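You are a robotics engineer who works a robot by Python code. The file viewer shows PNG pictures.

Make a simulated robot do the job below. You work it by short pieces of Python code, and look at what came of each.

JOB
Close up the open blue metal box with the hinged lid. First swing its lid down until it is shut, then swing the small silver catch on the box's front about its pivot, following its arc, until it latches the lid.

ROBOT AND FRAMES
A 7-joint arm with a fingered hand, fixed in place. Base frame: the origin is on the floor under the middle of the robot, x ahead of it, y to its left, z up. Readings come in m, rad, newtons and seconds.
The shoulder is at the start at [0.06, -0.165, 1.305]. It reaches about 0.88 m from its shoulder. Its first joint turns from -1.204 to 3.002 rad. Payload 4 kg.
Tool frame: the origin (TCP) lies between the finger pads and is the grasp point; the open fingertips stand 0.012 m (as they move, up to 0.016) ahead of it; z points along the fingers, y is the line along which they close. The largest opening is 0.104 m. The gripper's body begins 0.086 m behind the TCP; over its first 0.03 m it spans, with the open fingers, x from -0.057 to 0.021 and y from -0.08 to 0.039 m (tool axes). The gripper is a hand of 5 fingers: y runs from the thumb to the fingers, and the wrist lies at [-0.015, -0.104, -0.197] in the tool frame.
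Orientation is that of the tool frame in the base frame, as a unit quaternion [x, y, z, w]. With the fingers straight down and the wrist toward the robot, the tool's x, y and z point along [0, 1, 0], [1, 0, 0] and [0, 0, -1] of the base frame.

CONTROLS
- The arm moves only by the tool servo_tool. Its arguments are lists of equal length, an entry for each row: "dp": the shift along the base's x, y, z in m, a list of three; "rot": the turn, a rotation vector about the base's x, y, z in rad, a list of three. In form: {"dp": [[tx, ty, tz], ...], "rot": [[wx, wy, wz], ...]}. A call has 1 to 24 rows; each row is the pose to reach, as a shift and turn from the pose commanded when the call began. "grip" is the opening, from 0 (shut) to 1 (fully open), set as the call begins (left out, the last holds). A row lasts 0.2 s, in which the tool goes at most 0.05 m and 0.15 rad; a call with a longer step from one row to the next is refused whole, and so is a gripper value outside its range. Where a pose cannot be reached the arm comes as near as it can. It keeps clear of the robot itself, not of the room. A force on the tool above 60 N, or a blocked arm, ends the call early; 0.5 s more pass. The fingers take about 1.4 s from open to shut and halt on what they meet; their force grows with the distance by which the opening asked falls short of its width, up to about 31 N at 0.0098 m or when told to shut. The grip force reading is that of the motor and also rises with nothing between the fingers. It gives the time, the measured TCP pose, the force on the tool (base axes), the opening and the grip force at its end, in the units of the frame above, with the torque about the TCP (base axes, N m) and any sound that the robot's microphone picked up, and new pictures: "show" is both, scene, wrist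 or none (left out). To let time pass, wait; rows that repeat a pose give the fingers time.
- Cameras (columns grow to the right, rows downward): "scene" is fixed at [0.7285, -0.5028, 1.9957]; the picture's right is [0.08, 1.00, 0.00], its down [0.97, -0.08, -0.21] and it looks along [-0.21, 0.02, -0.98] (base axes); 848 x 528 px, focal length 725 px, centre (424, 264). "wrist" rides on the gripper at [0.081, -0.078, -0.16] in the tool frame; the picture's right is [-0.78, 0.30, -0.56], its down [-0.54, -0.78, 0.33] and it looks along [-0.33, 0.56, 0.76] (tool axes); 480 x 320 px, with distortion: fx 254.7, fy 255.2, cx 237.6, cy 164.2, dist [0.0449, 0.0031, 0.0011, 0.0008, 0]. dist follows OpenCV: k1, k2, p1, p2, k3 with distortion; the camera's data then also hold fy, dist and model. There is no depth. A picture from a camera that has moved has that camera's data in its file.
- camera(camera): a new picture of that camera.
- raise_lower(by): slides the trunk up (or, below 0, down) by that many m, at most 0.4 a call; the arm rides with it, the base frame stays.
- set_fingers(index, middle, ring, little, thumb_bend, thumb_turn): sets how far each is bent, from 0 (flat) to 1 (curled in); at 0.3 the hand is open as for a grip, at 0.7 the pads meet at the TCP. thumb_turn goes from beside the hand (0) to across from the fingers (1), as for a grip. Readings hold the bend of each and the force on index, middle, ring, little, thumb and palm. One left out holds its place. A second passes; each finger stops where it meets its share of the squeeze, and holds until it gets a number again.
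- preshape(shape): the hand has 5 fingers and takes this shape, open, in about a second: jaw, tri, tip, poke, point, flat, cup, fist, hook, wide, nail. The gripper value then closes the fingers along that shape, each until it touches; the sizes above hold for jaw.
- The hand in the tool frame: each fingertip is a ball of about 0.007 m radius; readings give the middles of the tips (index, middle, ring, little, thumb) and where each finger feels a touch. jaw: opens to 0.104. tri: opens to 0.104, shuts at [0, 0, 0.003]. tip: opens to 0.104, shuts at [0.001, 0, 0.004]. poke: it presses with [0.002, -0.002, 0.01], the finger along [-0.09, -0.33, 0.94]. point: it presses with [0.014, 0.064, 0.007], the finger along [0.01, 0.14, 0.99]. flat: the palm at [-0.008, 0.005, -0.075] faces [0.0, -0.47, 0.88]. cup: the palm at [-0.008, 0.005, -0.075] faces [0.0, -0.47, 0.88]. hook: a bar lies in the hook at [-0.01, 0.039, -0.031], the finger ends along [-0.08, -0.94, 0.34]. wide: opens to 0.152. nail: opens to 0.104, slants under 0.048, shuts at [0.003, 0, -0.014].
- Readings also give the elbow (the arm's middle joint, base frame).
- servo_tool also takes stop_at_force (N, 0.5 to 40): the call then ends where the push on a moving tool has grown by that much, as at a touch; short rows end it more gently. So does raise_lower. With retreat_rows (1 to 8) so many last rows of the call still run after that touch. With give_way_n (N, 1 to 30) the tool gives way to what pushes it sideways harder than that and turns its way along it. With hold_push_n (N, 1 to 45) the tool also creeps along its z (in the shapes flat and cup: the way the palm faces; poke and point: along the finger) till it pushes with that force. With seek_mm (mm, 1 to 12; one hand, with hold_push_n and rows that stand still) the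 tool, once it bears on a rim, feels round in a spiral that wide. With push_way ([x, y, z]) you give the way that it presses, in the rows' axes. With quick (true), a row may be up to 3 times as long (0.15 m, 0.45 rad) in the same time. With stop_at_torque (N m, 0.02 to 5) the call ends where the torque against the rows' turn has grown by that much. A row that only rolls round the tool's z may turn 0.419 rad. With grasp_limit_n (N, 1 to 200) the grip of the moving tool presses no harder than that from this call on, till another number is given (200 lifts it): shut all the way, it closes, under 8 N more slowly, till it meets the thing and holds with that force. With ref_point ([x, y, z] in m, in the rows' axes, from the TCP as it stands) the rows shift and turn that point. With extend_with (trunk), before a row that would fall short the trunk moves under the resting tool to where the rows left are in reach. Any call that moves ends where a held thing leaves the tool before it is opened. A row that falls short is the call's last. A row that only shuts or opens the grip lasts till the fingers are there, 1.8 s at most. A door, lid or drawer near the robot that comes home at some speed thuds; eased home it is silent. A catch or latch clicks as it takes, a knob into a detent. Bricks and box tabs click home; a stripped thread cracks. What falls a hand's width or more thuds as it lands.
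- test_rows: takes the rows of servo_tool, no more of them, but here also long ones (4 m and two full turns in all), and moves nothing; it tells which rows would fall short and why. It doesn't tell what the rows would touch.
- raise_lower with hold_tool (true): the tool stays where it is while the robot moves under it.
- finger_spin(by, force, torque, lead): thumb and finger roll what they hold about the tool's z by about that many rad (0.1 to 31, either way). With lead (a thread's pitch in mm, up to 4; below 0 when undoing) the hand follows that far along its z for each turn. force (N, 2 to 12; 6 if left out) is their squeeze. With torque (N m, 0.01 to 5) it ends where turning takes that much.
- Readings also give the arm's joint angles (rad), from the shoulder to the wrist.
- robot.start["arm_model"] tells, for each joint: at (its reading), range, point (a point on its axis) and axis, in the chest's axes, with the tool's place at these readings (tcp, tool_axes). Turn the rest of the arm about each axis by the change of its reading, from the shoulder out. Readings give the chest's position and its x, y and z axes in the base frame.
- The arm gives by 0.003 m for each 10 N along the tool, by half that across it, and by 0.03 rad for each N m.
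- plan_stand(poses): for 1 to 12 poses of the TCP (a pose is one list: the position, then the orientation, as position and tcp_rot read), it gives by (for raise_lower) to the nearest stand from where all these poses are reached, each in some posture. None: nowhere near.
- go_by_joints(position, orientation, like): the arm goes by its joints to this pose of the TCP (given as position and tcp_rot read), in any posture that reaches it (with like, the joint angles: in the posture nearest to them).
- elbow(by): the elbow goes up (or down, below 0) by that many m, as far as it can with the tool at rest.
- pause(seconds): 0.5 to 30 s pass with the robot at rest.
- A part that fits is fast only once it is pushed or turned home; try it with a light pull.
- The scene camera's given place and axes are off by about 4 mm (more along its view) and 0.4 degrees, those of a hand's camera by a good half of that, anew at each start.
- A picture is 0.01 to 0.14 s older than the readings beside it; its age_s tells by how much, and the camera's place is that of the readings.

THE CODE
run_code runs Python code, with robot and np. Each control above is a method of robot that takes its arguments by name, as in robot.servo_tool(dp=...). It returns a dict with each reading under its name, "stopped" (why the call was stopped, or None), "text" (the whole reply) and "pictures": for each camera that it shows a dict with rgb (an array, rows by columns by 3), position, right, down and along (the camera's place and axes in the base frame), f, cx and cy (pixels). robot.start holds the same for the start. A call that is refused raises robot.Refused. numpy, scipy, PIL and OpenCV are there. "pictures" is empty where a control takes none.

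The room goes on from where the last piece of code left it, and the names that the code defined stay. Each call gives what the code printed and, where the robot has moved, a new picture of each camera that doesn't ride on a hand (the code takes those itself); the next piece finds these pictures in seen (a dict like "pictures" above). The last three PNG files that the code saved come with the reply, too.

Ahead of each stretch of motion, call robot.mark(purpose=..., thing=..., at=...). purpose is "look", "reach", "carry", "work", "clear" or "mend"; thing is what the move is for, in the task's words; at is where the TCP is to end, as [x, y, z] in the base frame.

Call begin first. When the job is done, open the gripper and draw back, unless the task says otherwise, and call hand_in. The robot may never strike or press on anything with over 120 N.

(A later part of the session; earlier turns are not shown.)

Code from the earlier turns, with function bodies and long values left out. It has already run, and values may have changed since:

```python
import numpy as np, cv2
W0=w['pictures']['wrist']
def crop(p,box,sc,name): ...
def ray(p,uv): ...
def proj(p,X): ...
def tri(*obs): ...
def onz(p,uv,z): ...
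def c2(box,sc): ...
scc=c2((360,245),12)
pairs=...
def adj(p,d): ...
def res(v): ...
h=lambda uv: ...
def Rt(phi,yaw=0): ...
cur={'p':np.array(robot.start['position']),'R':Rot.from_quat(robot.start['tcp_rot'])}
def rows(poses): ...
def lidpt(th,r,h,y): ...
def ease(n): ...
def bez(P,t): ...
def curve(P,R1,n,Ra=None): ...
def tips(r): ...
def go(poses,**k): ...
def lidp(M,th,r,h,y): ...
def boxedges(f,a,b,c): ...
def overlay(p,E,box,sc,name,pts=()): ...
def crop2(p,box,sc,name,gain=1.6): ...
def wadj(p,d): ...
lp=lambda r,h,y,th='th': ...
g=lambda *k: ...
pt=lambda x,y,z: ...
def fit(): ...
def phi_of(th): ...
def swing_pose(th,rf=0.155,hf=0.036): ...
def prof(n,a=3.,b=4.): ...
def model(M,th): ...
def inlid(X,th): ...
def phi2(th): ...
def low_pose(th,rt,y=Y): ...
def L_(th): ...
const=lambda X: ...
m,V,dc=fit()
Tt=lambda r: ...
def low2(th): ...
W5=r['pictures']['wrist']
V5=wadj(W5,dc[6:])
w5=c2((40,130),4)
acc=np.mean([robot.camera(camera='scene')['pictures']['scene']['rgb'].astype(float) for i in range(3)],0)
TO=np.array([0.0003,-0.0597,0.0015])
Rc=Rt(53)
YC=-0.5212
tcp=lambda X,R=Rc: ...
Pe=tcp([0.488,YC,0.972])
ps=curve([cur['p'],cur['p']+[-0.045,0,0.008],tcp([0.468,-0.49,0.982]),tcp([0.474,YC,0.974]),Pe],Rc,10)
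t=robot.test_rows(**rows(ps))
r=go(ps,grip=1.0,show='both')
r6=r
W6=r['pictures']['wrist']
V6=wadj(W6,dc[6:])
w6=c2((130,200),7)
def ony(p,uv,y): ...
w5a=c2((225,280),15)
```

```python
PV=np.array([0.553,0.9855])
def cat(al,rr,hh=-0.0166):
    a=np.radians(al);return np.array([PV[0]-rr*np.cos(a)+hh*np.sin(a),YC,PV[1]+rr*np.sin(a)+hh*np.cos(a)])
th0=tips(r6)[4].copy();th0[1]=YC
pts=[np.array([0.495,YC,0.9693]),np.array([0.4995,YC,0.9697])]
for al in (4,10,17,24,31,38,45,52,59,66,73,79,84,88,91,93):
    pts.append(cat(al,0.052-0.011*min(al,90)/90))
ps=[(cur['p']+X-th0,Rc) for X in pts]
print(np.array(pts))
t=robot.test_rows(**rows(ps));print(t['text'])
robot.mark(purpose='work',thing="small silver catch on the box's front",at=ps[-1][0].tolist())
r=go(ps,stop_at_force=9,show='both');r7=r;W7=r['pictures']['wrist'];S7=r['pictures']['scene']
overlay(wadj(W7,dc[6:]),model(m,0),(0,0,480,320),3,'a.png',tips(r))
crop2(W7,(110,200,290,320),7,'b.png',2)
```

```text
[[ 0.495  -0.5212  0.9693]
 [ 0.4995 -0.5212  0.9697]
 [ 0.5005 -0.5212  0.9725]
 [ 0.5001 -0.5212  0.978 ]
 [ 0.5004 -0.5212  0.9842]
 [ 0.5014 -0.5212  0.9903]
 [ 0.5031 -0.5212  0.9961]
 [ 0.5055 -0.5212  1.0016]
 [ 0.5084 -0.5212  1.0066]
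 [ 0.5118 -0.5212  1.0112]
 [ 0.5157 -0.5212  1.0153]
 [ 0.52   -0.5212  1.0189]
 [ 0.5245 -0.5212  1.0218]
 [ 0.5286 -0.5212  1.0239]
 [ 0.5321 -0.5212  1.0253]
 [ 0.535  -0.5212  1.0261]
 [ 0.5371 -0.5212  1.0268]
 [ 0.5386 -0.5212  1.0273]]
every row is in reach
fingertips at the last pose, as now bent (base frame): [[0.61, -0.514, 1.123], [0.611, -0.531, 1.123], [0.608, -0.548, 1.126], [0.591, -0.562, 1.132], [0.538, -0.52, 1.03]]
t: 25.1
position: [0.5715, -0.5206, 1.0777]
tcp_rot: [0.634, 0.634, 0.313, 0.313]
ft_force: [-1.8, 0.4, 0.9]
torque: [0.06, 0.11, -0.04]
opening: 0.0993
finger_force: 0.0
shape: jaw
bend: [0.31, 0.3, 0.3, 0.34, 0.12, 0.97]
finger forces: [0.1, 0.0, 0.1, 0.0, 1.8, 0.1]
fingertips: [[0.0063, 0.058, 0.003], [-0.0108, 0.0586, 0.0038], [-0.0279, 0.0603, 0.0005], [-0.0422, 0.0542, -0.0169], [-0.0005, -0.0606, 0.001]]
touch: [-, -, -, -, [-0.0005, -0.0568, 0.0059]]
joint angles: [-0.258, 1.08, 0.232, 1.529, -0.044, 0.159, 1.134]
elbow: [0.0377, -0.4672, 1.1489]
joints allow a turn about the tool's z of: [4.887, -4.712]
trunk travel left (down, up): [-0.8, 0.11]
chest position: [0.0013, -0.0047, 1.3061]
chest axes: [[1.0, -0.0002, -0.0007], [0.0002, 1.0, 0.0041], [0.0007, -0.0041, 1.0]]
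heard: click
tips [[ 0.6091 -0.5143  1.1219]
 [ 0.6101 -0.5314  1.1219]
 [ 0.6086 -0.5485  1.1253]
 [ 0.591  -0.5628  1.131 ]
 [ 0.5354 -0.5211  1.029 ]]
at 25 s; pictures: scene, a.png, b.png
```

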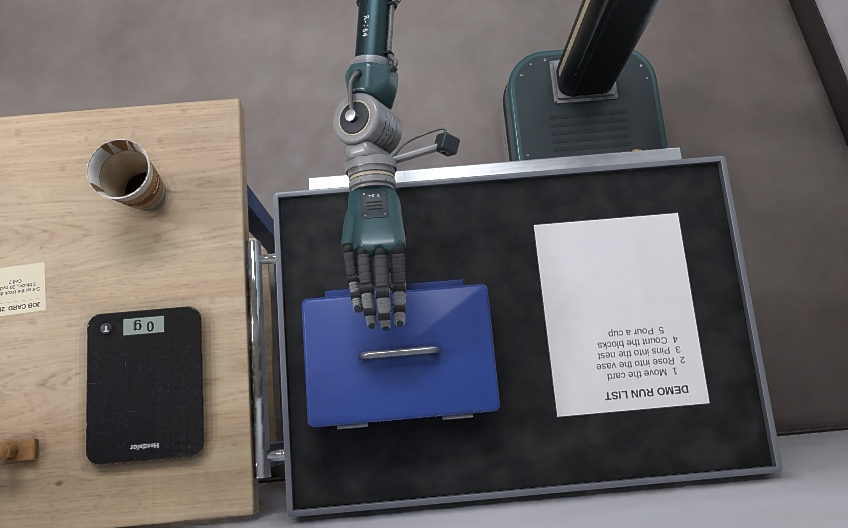

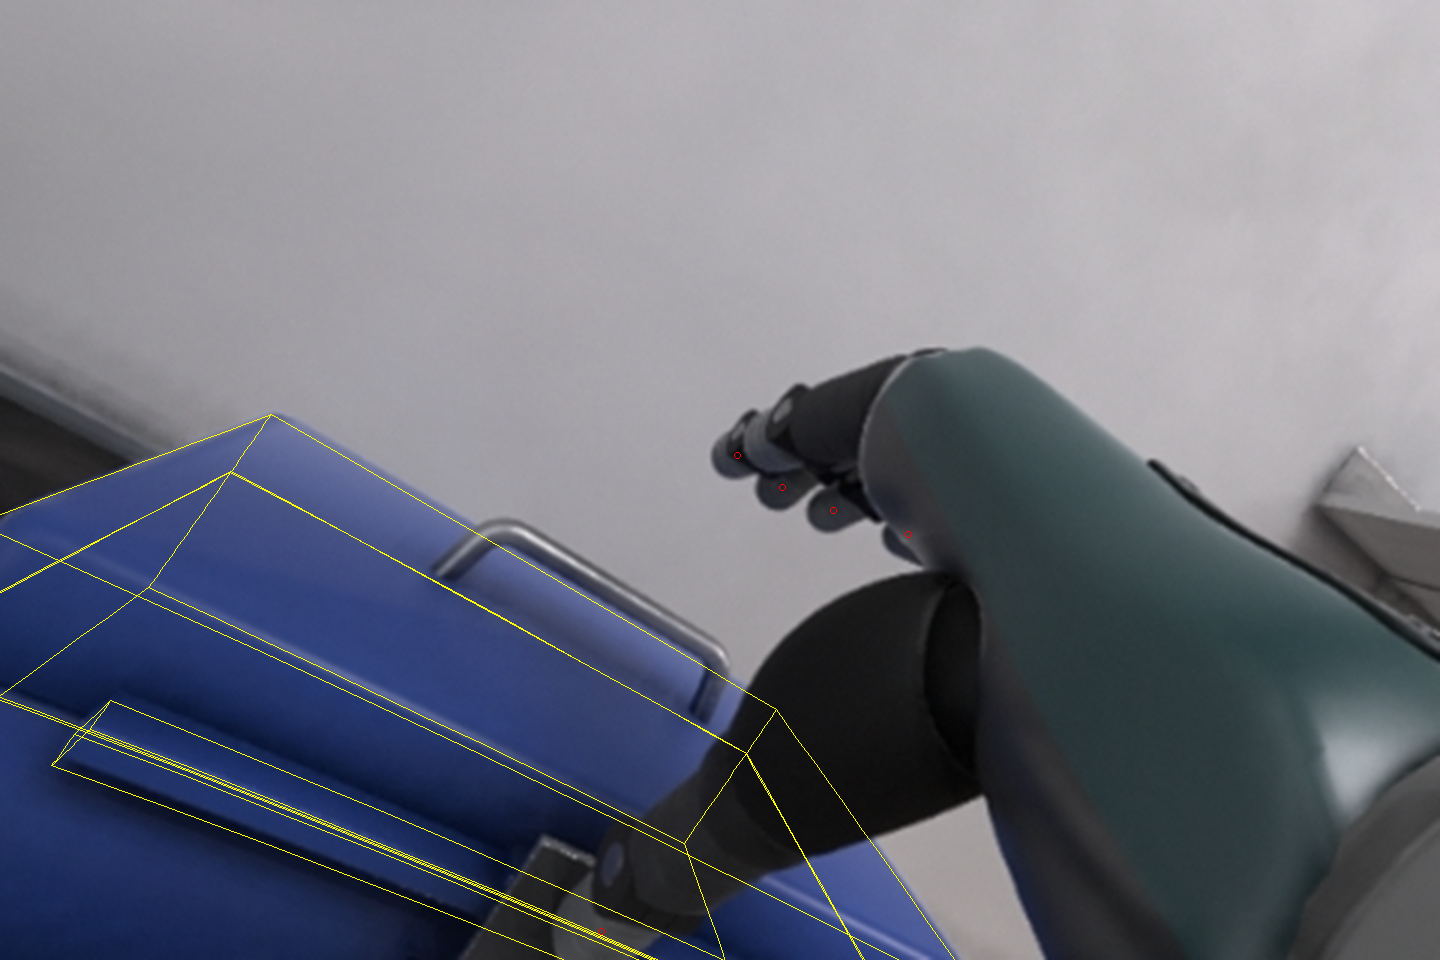

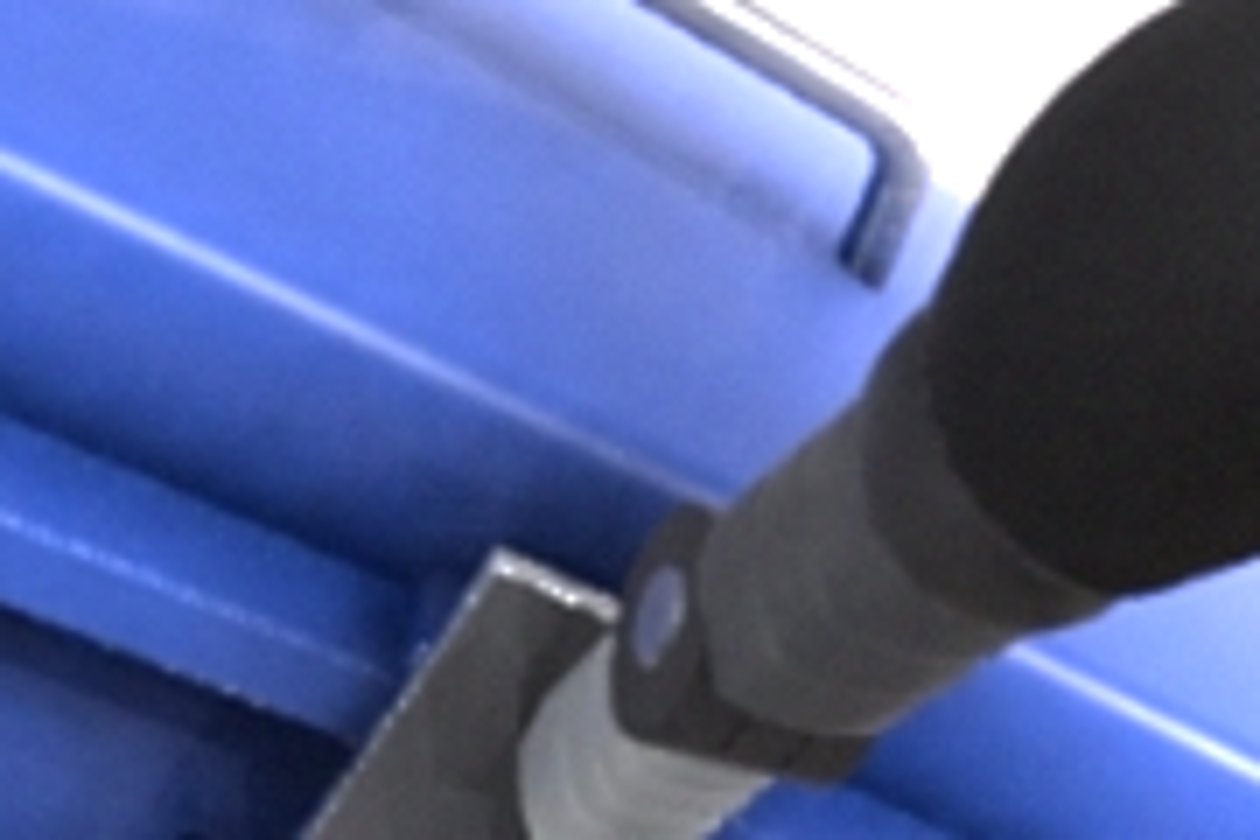

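```python
V7=wadj(W7,dc[6:]);w7=c2((110,200),7)
for n,uv in [('tip outer',(492,566)),('tip inner',(500,549)),('edge mid',(400,700)),('edge low',(305,835))]:print(n,ony(V7,w7(*uv),-0.5048))
for uv in [(0,515),(350,665)]:
    print('lip top edge',onz(V7,h(w7(*uv)),m['hz']+m['lh1']))
for uv in [(0,603),(340,740)]:
    print('lip low edge',onz(V7,h(w7(*uv)),m['hz']+m['lh0']))
print(Tt(r7))
def cp(al,rr,hh,y):
    X=cat(al,rr,hh);X[1]=y;return X
for al,nm in ((90,'a.png'),(85,'b.png')):
    f=lambda a,b,c:cp(al,a,b,c)
    E=boxedges(f,(0,0.0505),(-0.0088,-0.006),(-0.5048,-0.5360))+boxedges(f,(0.0365,0.0395),(-0.006,0.0045),(-0.5048,-0.5360))
    q=dict(V7);q['rgb']=np.clip(V7['rgb']*2.2,0,255).astype(np.uint8)
    overlay(q,E+model(m,0)[12:24],(130,260,230,320),12,nm)
crop2(W7,(130,260,230,320),12,'c.png',2.6)
```

```text
tip outer [ 0.5464 -0.5048  1.0336]
tip inner [ 0.547  -0.5048  1.0348]
edge mid [ 0.5463 -0.5048  1.0199]
edge low [ 0.5467 -0.5048  1.0059]
lip top edge [ 0.5501 -0.4684  1.0191]
lip top edge [ 0.5493 -0.5004  1.0191]
lip low edge [ 0.5494 -0.4723  1.0129]
lip low edge [ 0.549  -0.5034  1.0129]
[ 0.5416 -0.5211  1.029 ]
at 25 s; pictures: a.png, b.png, c.png
```

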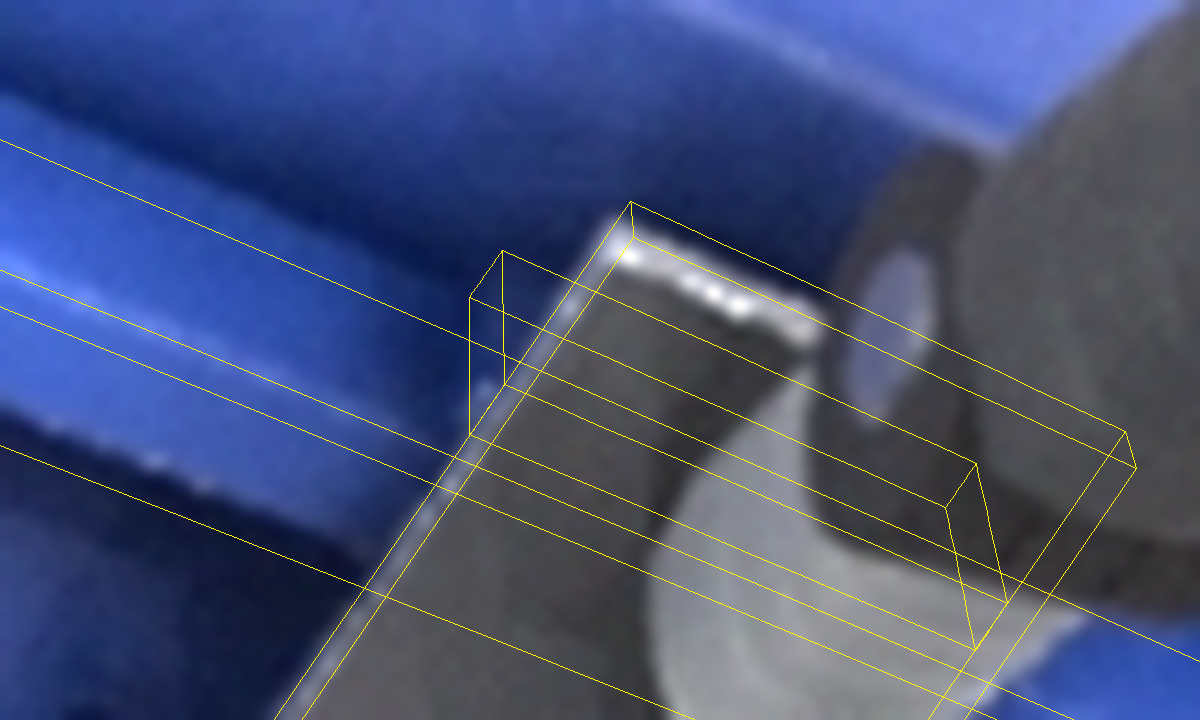

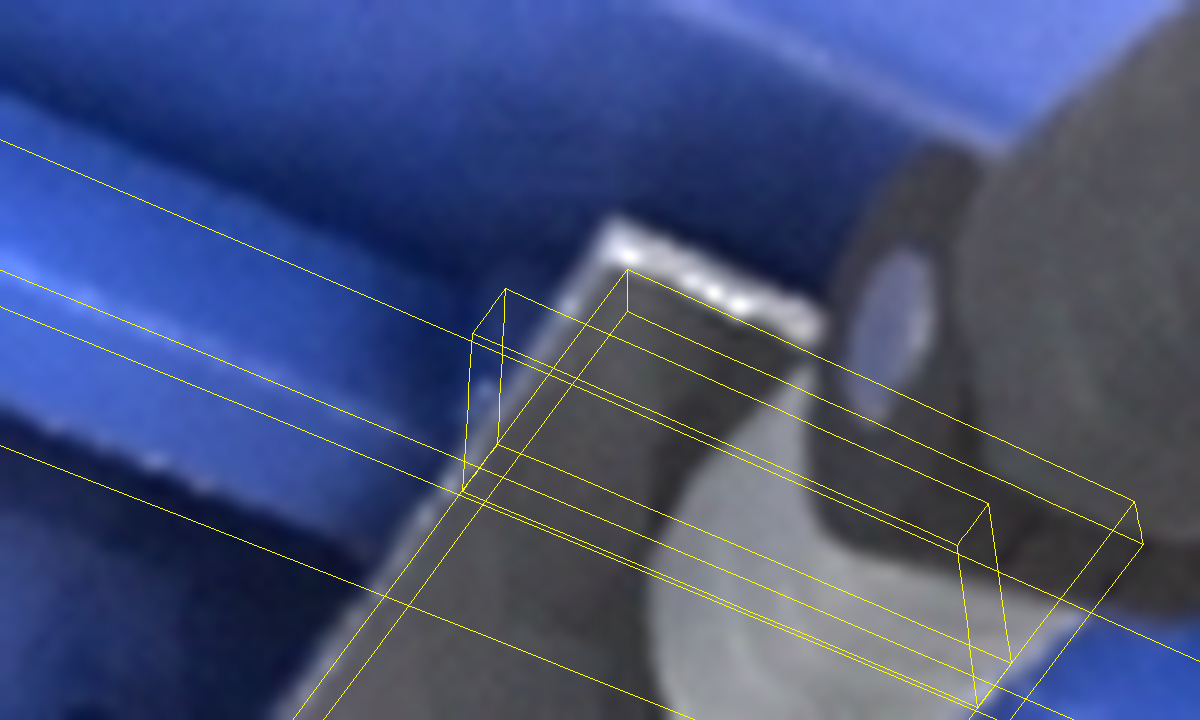

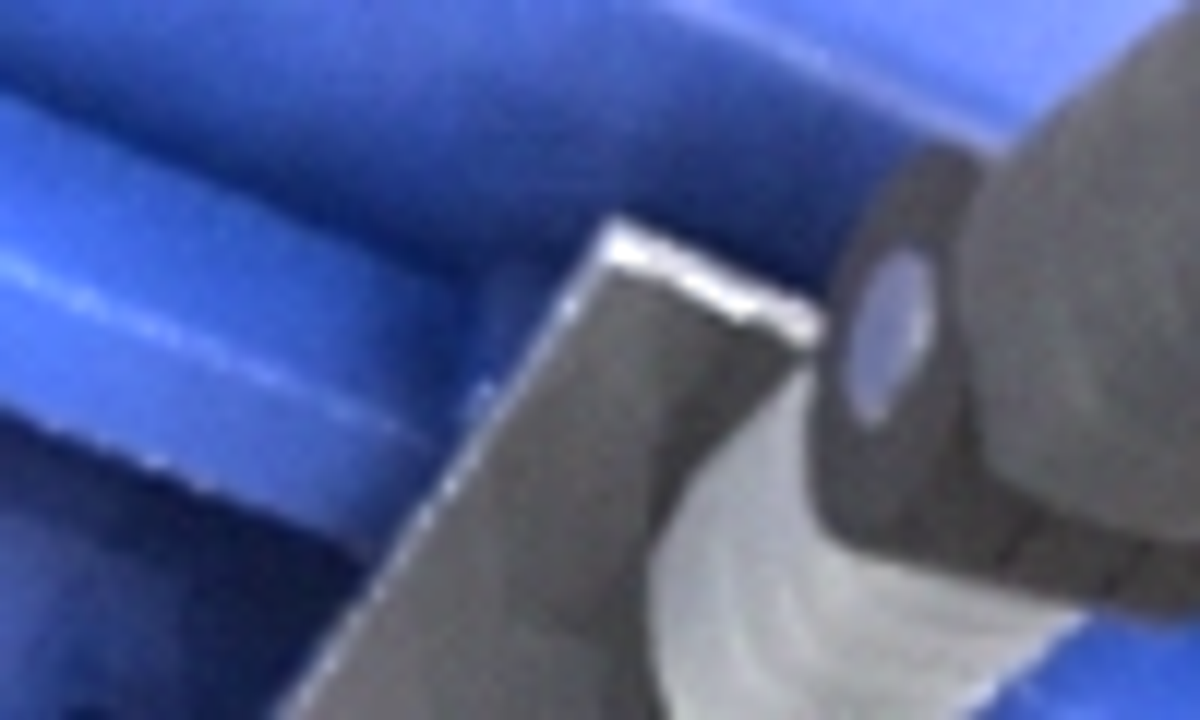

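```python
Pf=np.array([0.43,-0.521,1.15]);Rf=Rt(32)
ps=curve([cur['p'],cur['p']+[-0.07,0,0.005],Pf],Rf,9)
t=robot.test_rows(**rows(ps));print(t['text'])
robot.mark(purpose='clear',thing='blue metal box',at=Pf.tolist())
r=go(ps,show='both');r8=r;W8=r['pictures']['wrist'];S8=r['pictures']['scene']
V8=wadj(W8,dc[6:]);S8a=adj(S8,dc[:6])
f=lambda a,b,c:cp(90,a,b,c)
E=boxedges(f,(0,0.0505),(-0.0088,-0.006),(-0.5048,-0.5360))
crop2(W8,(0,0,480,320),3,'a.png',1.4)
crop2(S8,(355,260,435,320),14,'b.png',1.1)
overlay(S8a,E+model(m,0),(280,240,520,440),5,'c.png')
```

```text
every row is in reach
fingertips at the last pose, as now bent (base frame): [[0.481, -0.514, 1.178], [0.483, -0.531, 1.178], [0.481, -0.548, 1.182], [0.467, -0.562, 1.193], [0.379, -0.52, 1.117]]
t: 28.1
position: [0.4286, -0.5201, 1.1498]
tcp_rot: [0.681, 0.678, 0.196, 0.194]
ft_force: [0.4, 0.3, 0.5]
torque: [0.0, -0.05, 0.02]
opening: 0.1017
finger_force: 0.1
shape: jaw
bend: [0.31, 0.3, 0.3, 0.33, 0.3, 0.97]
finger forces: [0.1, 0.0, 0.0, 0.0, 0.0, 0.1]
fingertips: [[0.0063, 0.058, 0.003], [-0.0108, 0.0586, 0.0038], [-0.0279, 0.0603, 0.0005], [-0.042, 0.0535, -0.0184], [0.0003, -0.0602, 0.0022]]
joint angles: [-1.094, 1.035, 1.204, 1.939, -1.517, 0.513, 2.868]
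elbow: [-0.0786, -0.4682, 1.2266]
joints allow a turn about the tool's z of: [0.0, -5.934]
trunk travel left (down, up): [-0.8, 0.11]
chest position: [0.001, -0.0057, 1.307]
chest axes: [[1.0, 0.0, -0.0002], [0.0, 1.0, 0.0043], [0.0002, -0.0043, 1.0]]
tips [[ 0.4794 -0.5141  1.178 ]
 [ 0.4803 -0.5312  1.1776]
 [ 0.4799 -0.5483  1.1812]
 [ 0.4641 -0.5624  1.1936]
 [ 0.3787 -0.5195  1.116 ]]
at 28 s; pictures: scene, a.png, b.png, c.png
```

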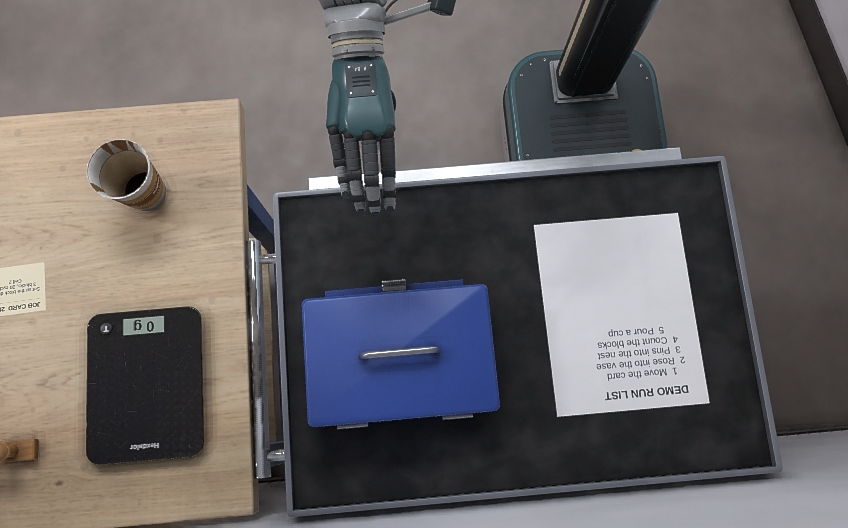

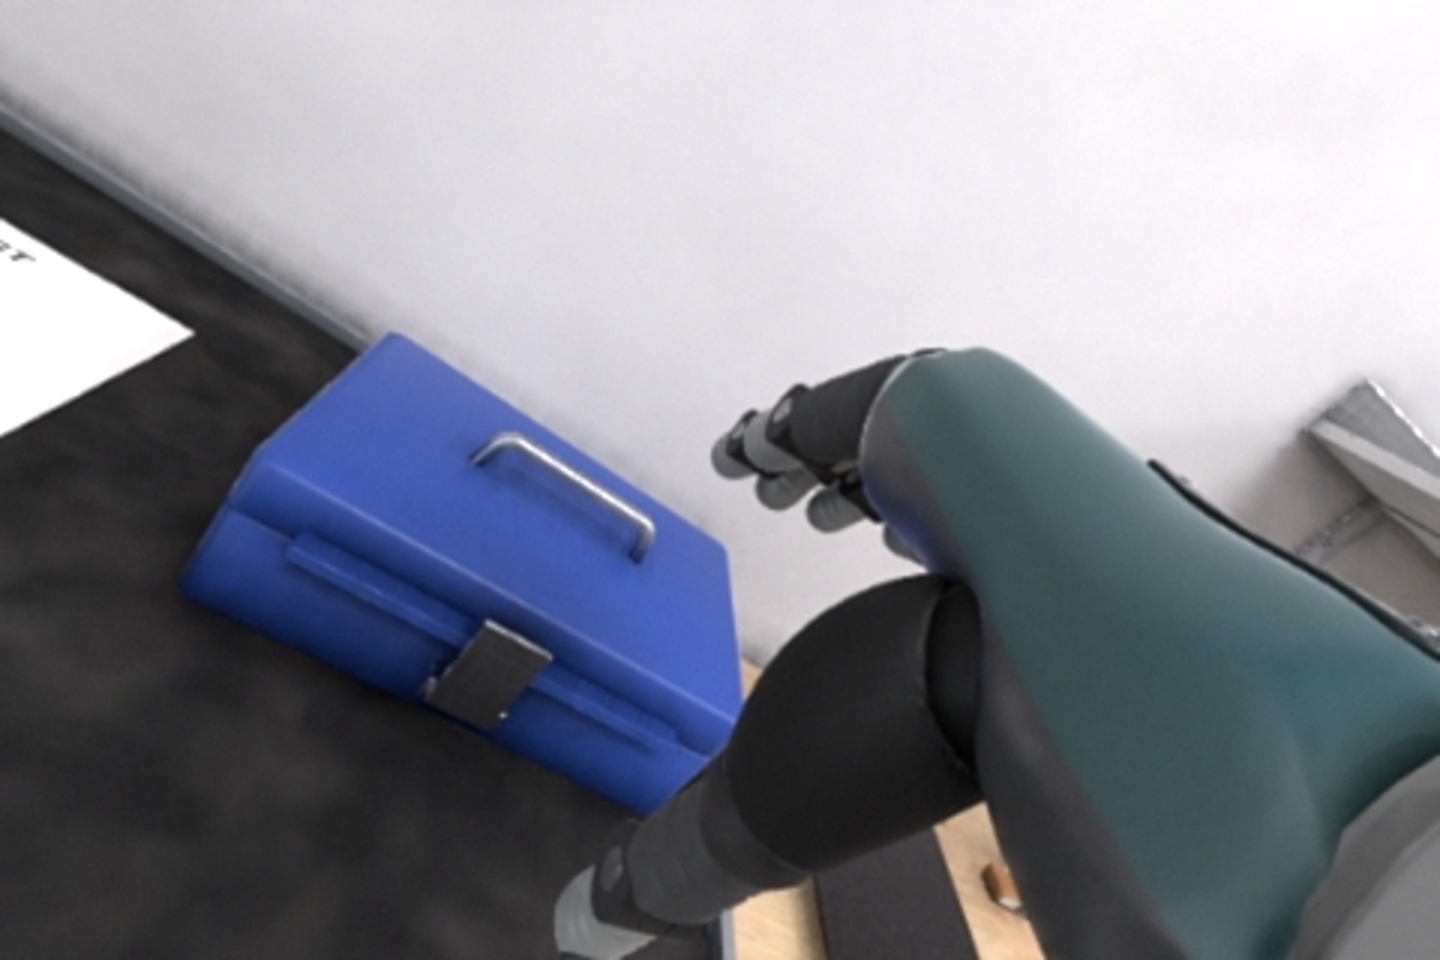

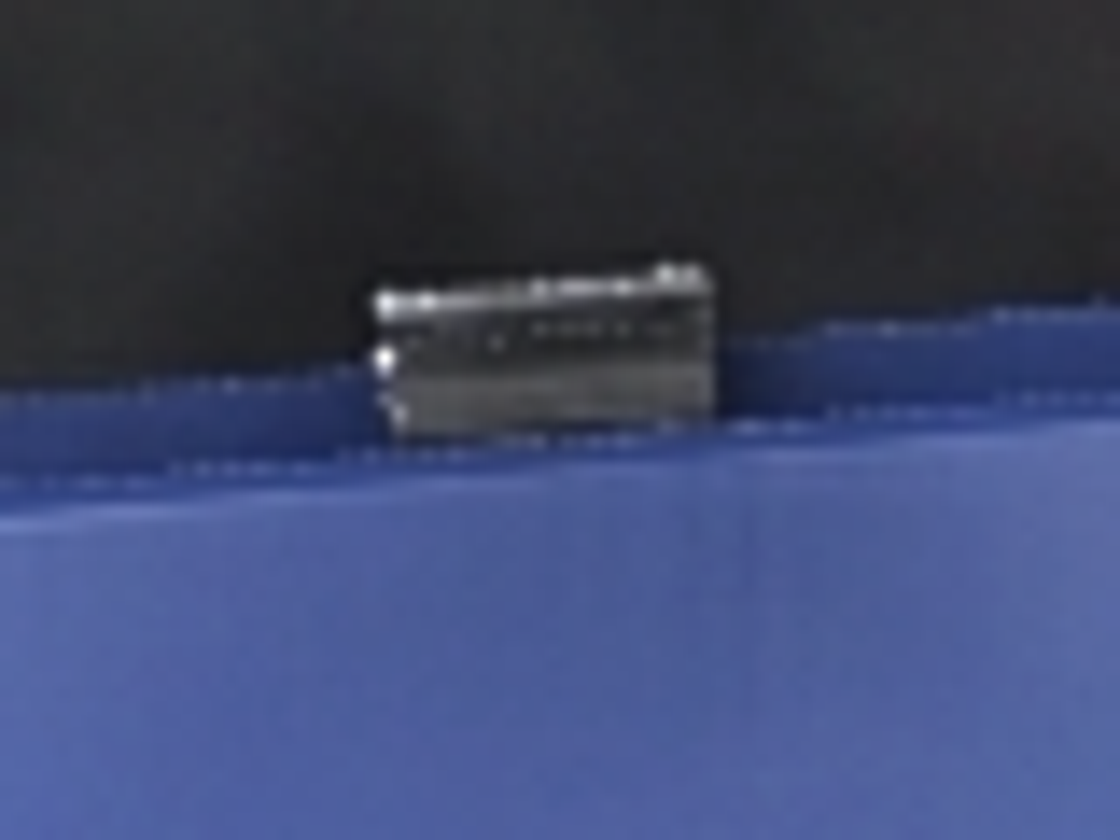

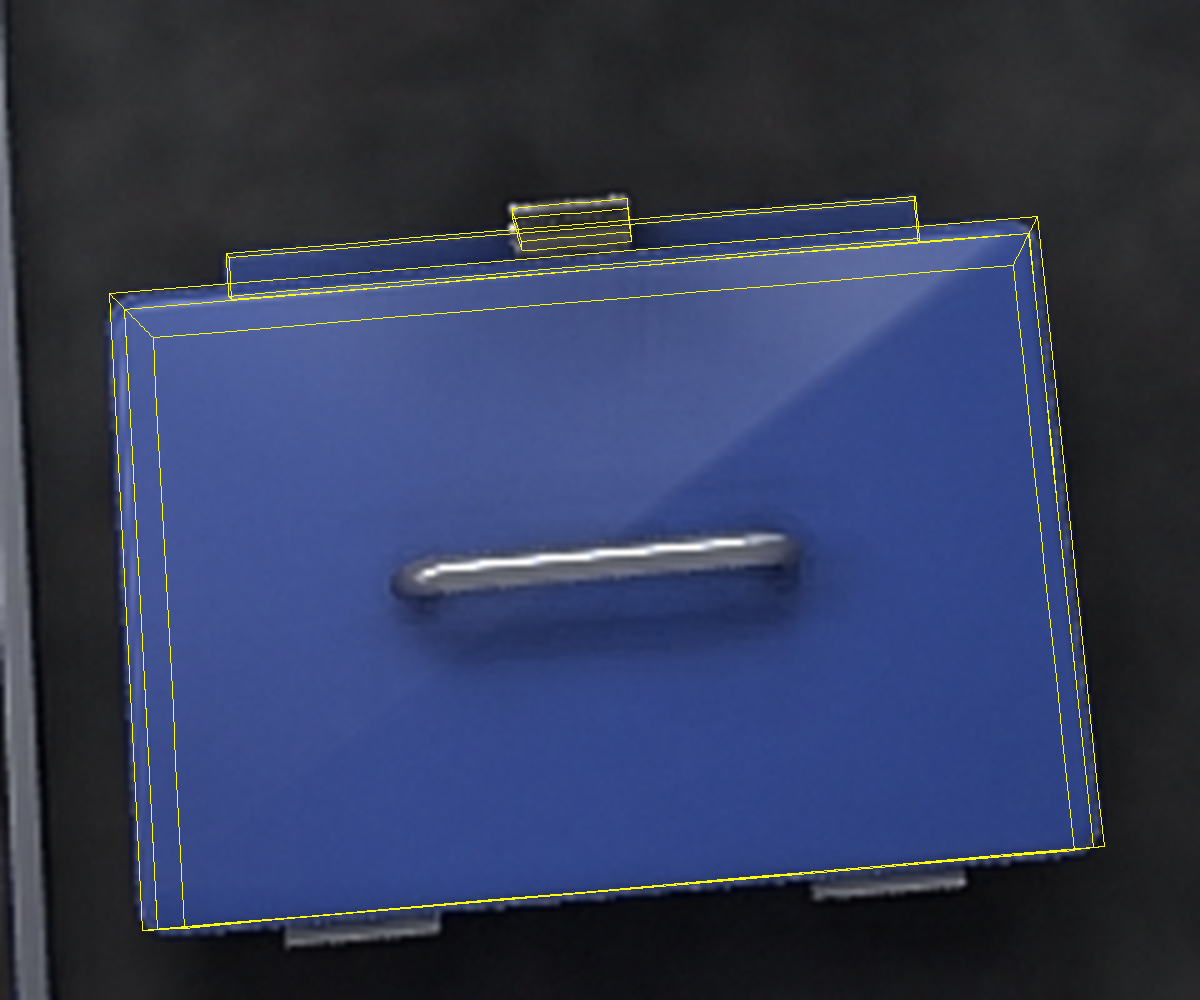

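```python
q=dict(V8);q['rgb']=np.clip(V8['rgb']*1.8,0,255).astype(np.uint8)
overlay(q,E+model(m,0)[12:24],(125,190,205,255),14,'a.png')
s8=c2((355,260),14)
print('tipL',*tri((S8a,h(s8(708,270))),(V8,h((488/3,622/3)))))
print('tipR',*tri((S8a,h(s8(380,298))),(V8,h((551/3,656/3)))))
print('lipL',*tri((S8a,h((280+915/5,240+198/5))),(V8,h((292/3,547/3)))))
```

```text
tipL [ 0.5437 -0.5037  1.0354] [0.0009, 0.0009]
tipR [ 0.544  -0.5351  1.0351] [0.0013, 0.0013]
lipL [ 0.5477 -0.4252  1.0198] [0.0007, 0.0007]
at 28 s; pictures: a.png
```

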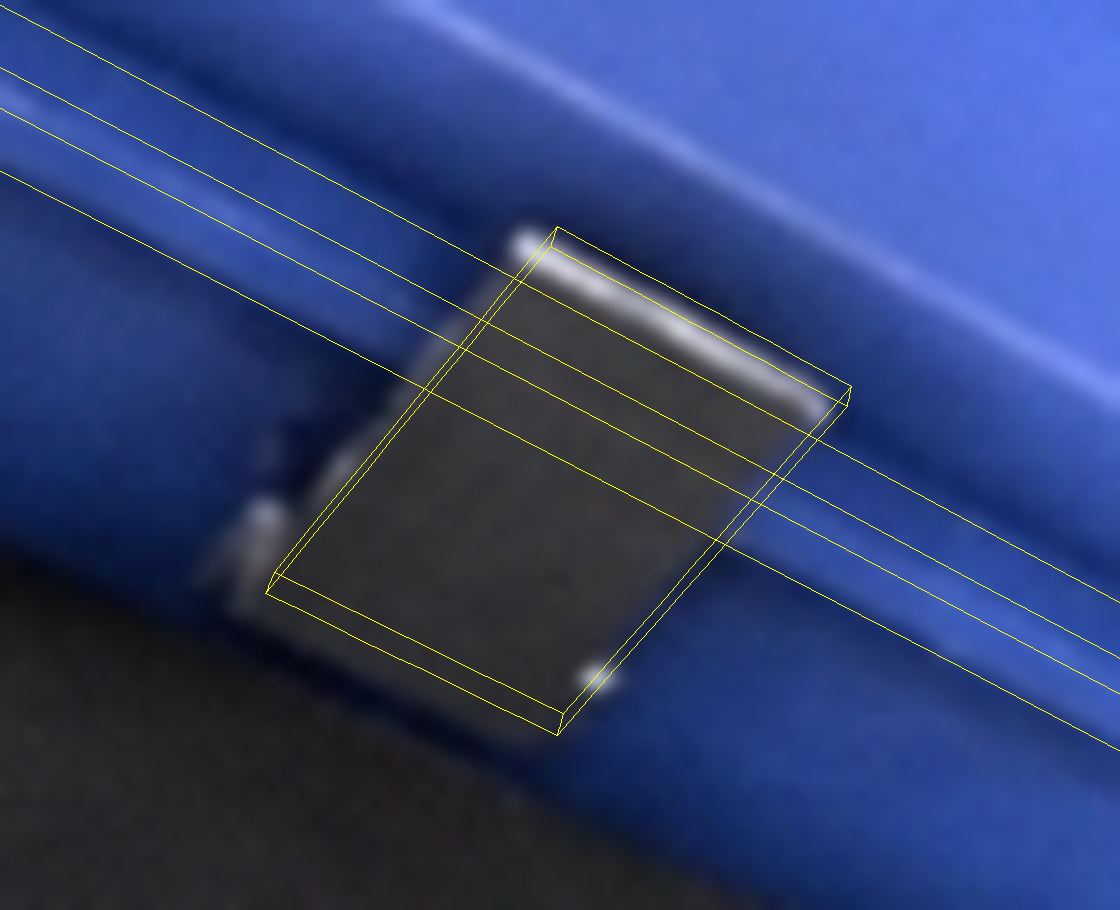

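Request:
hand_in()

```text
Handed in.
```

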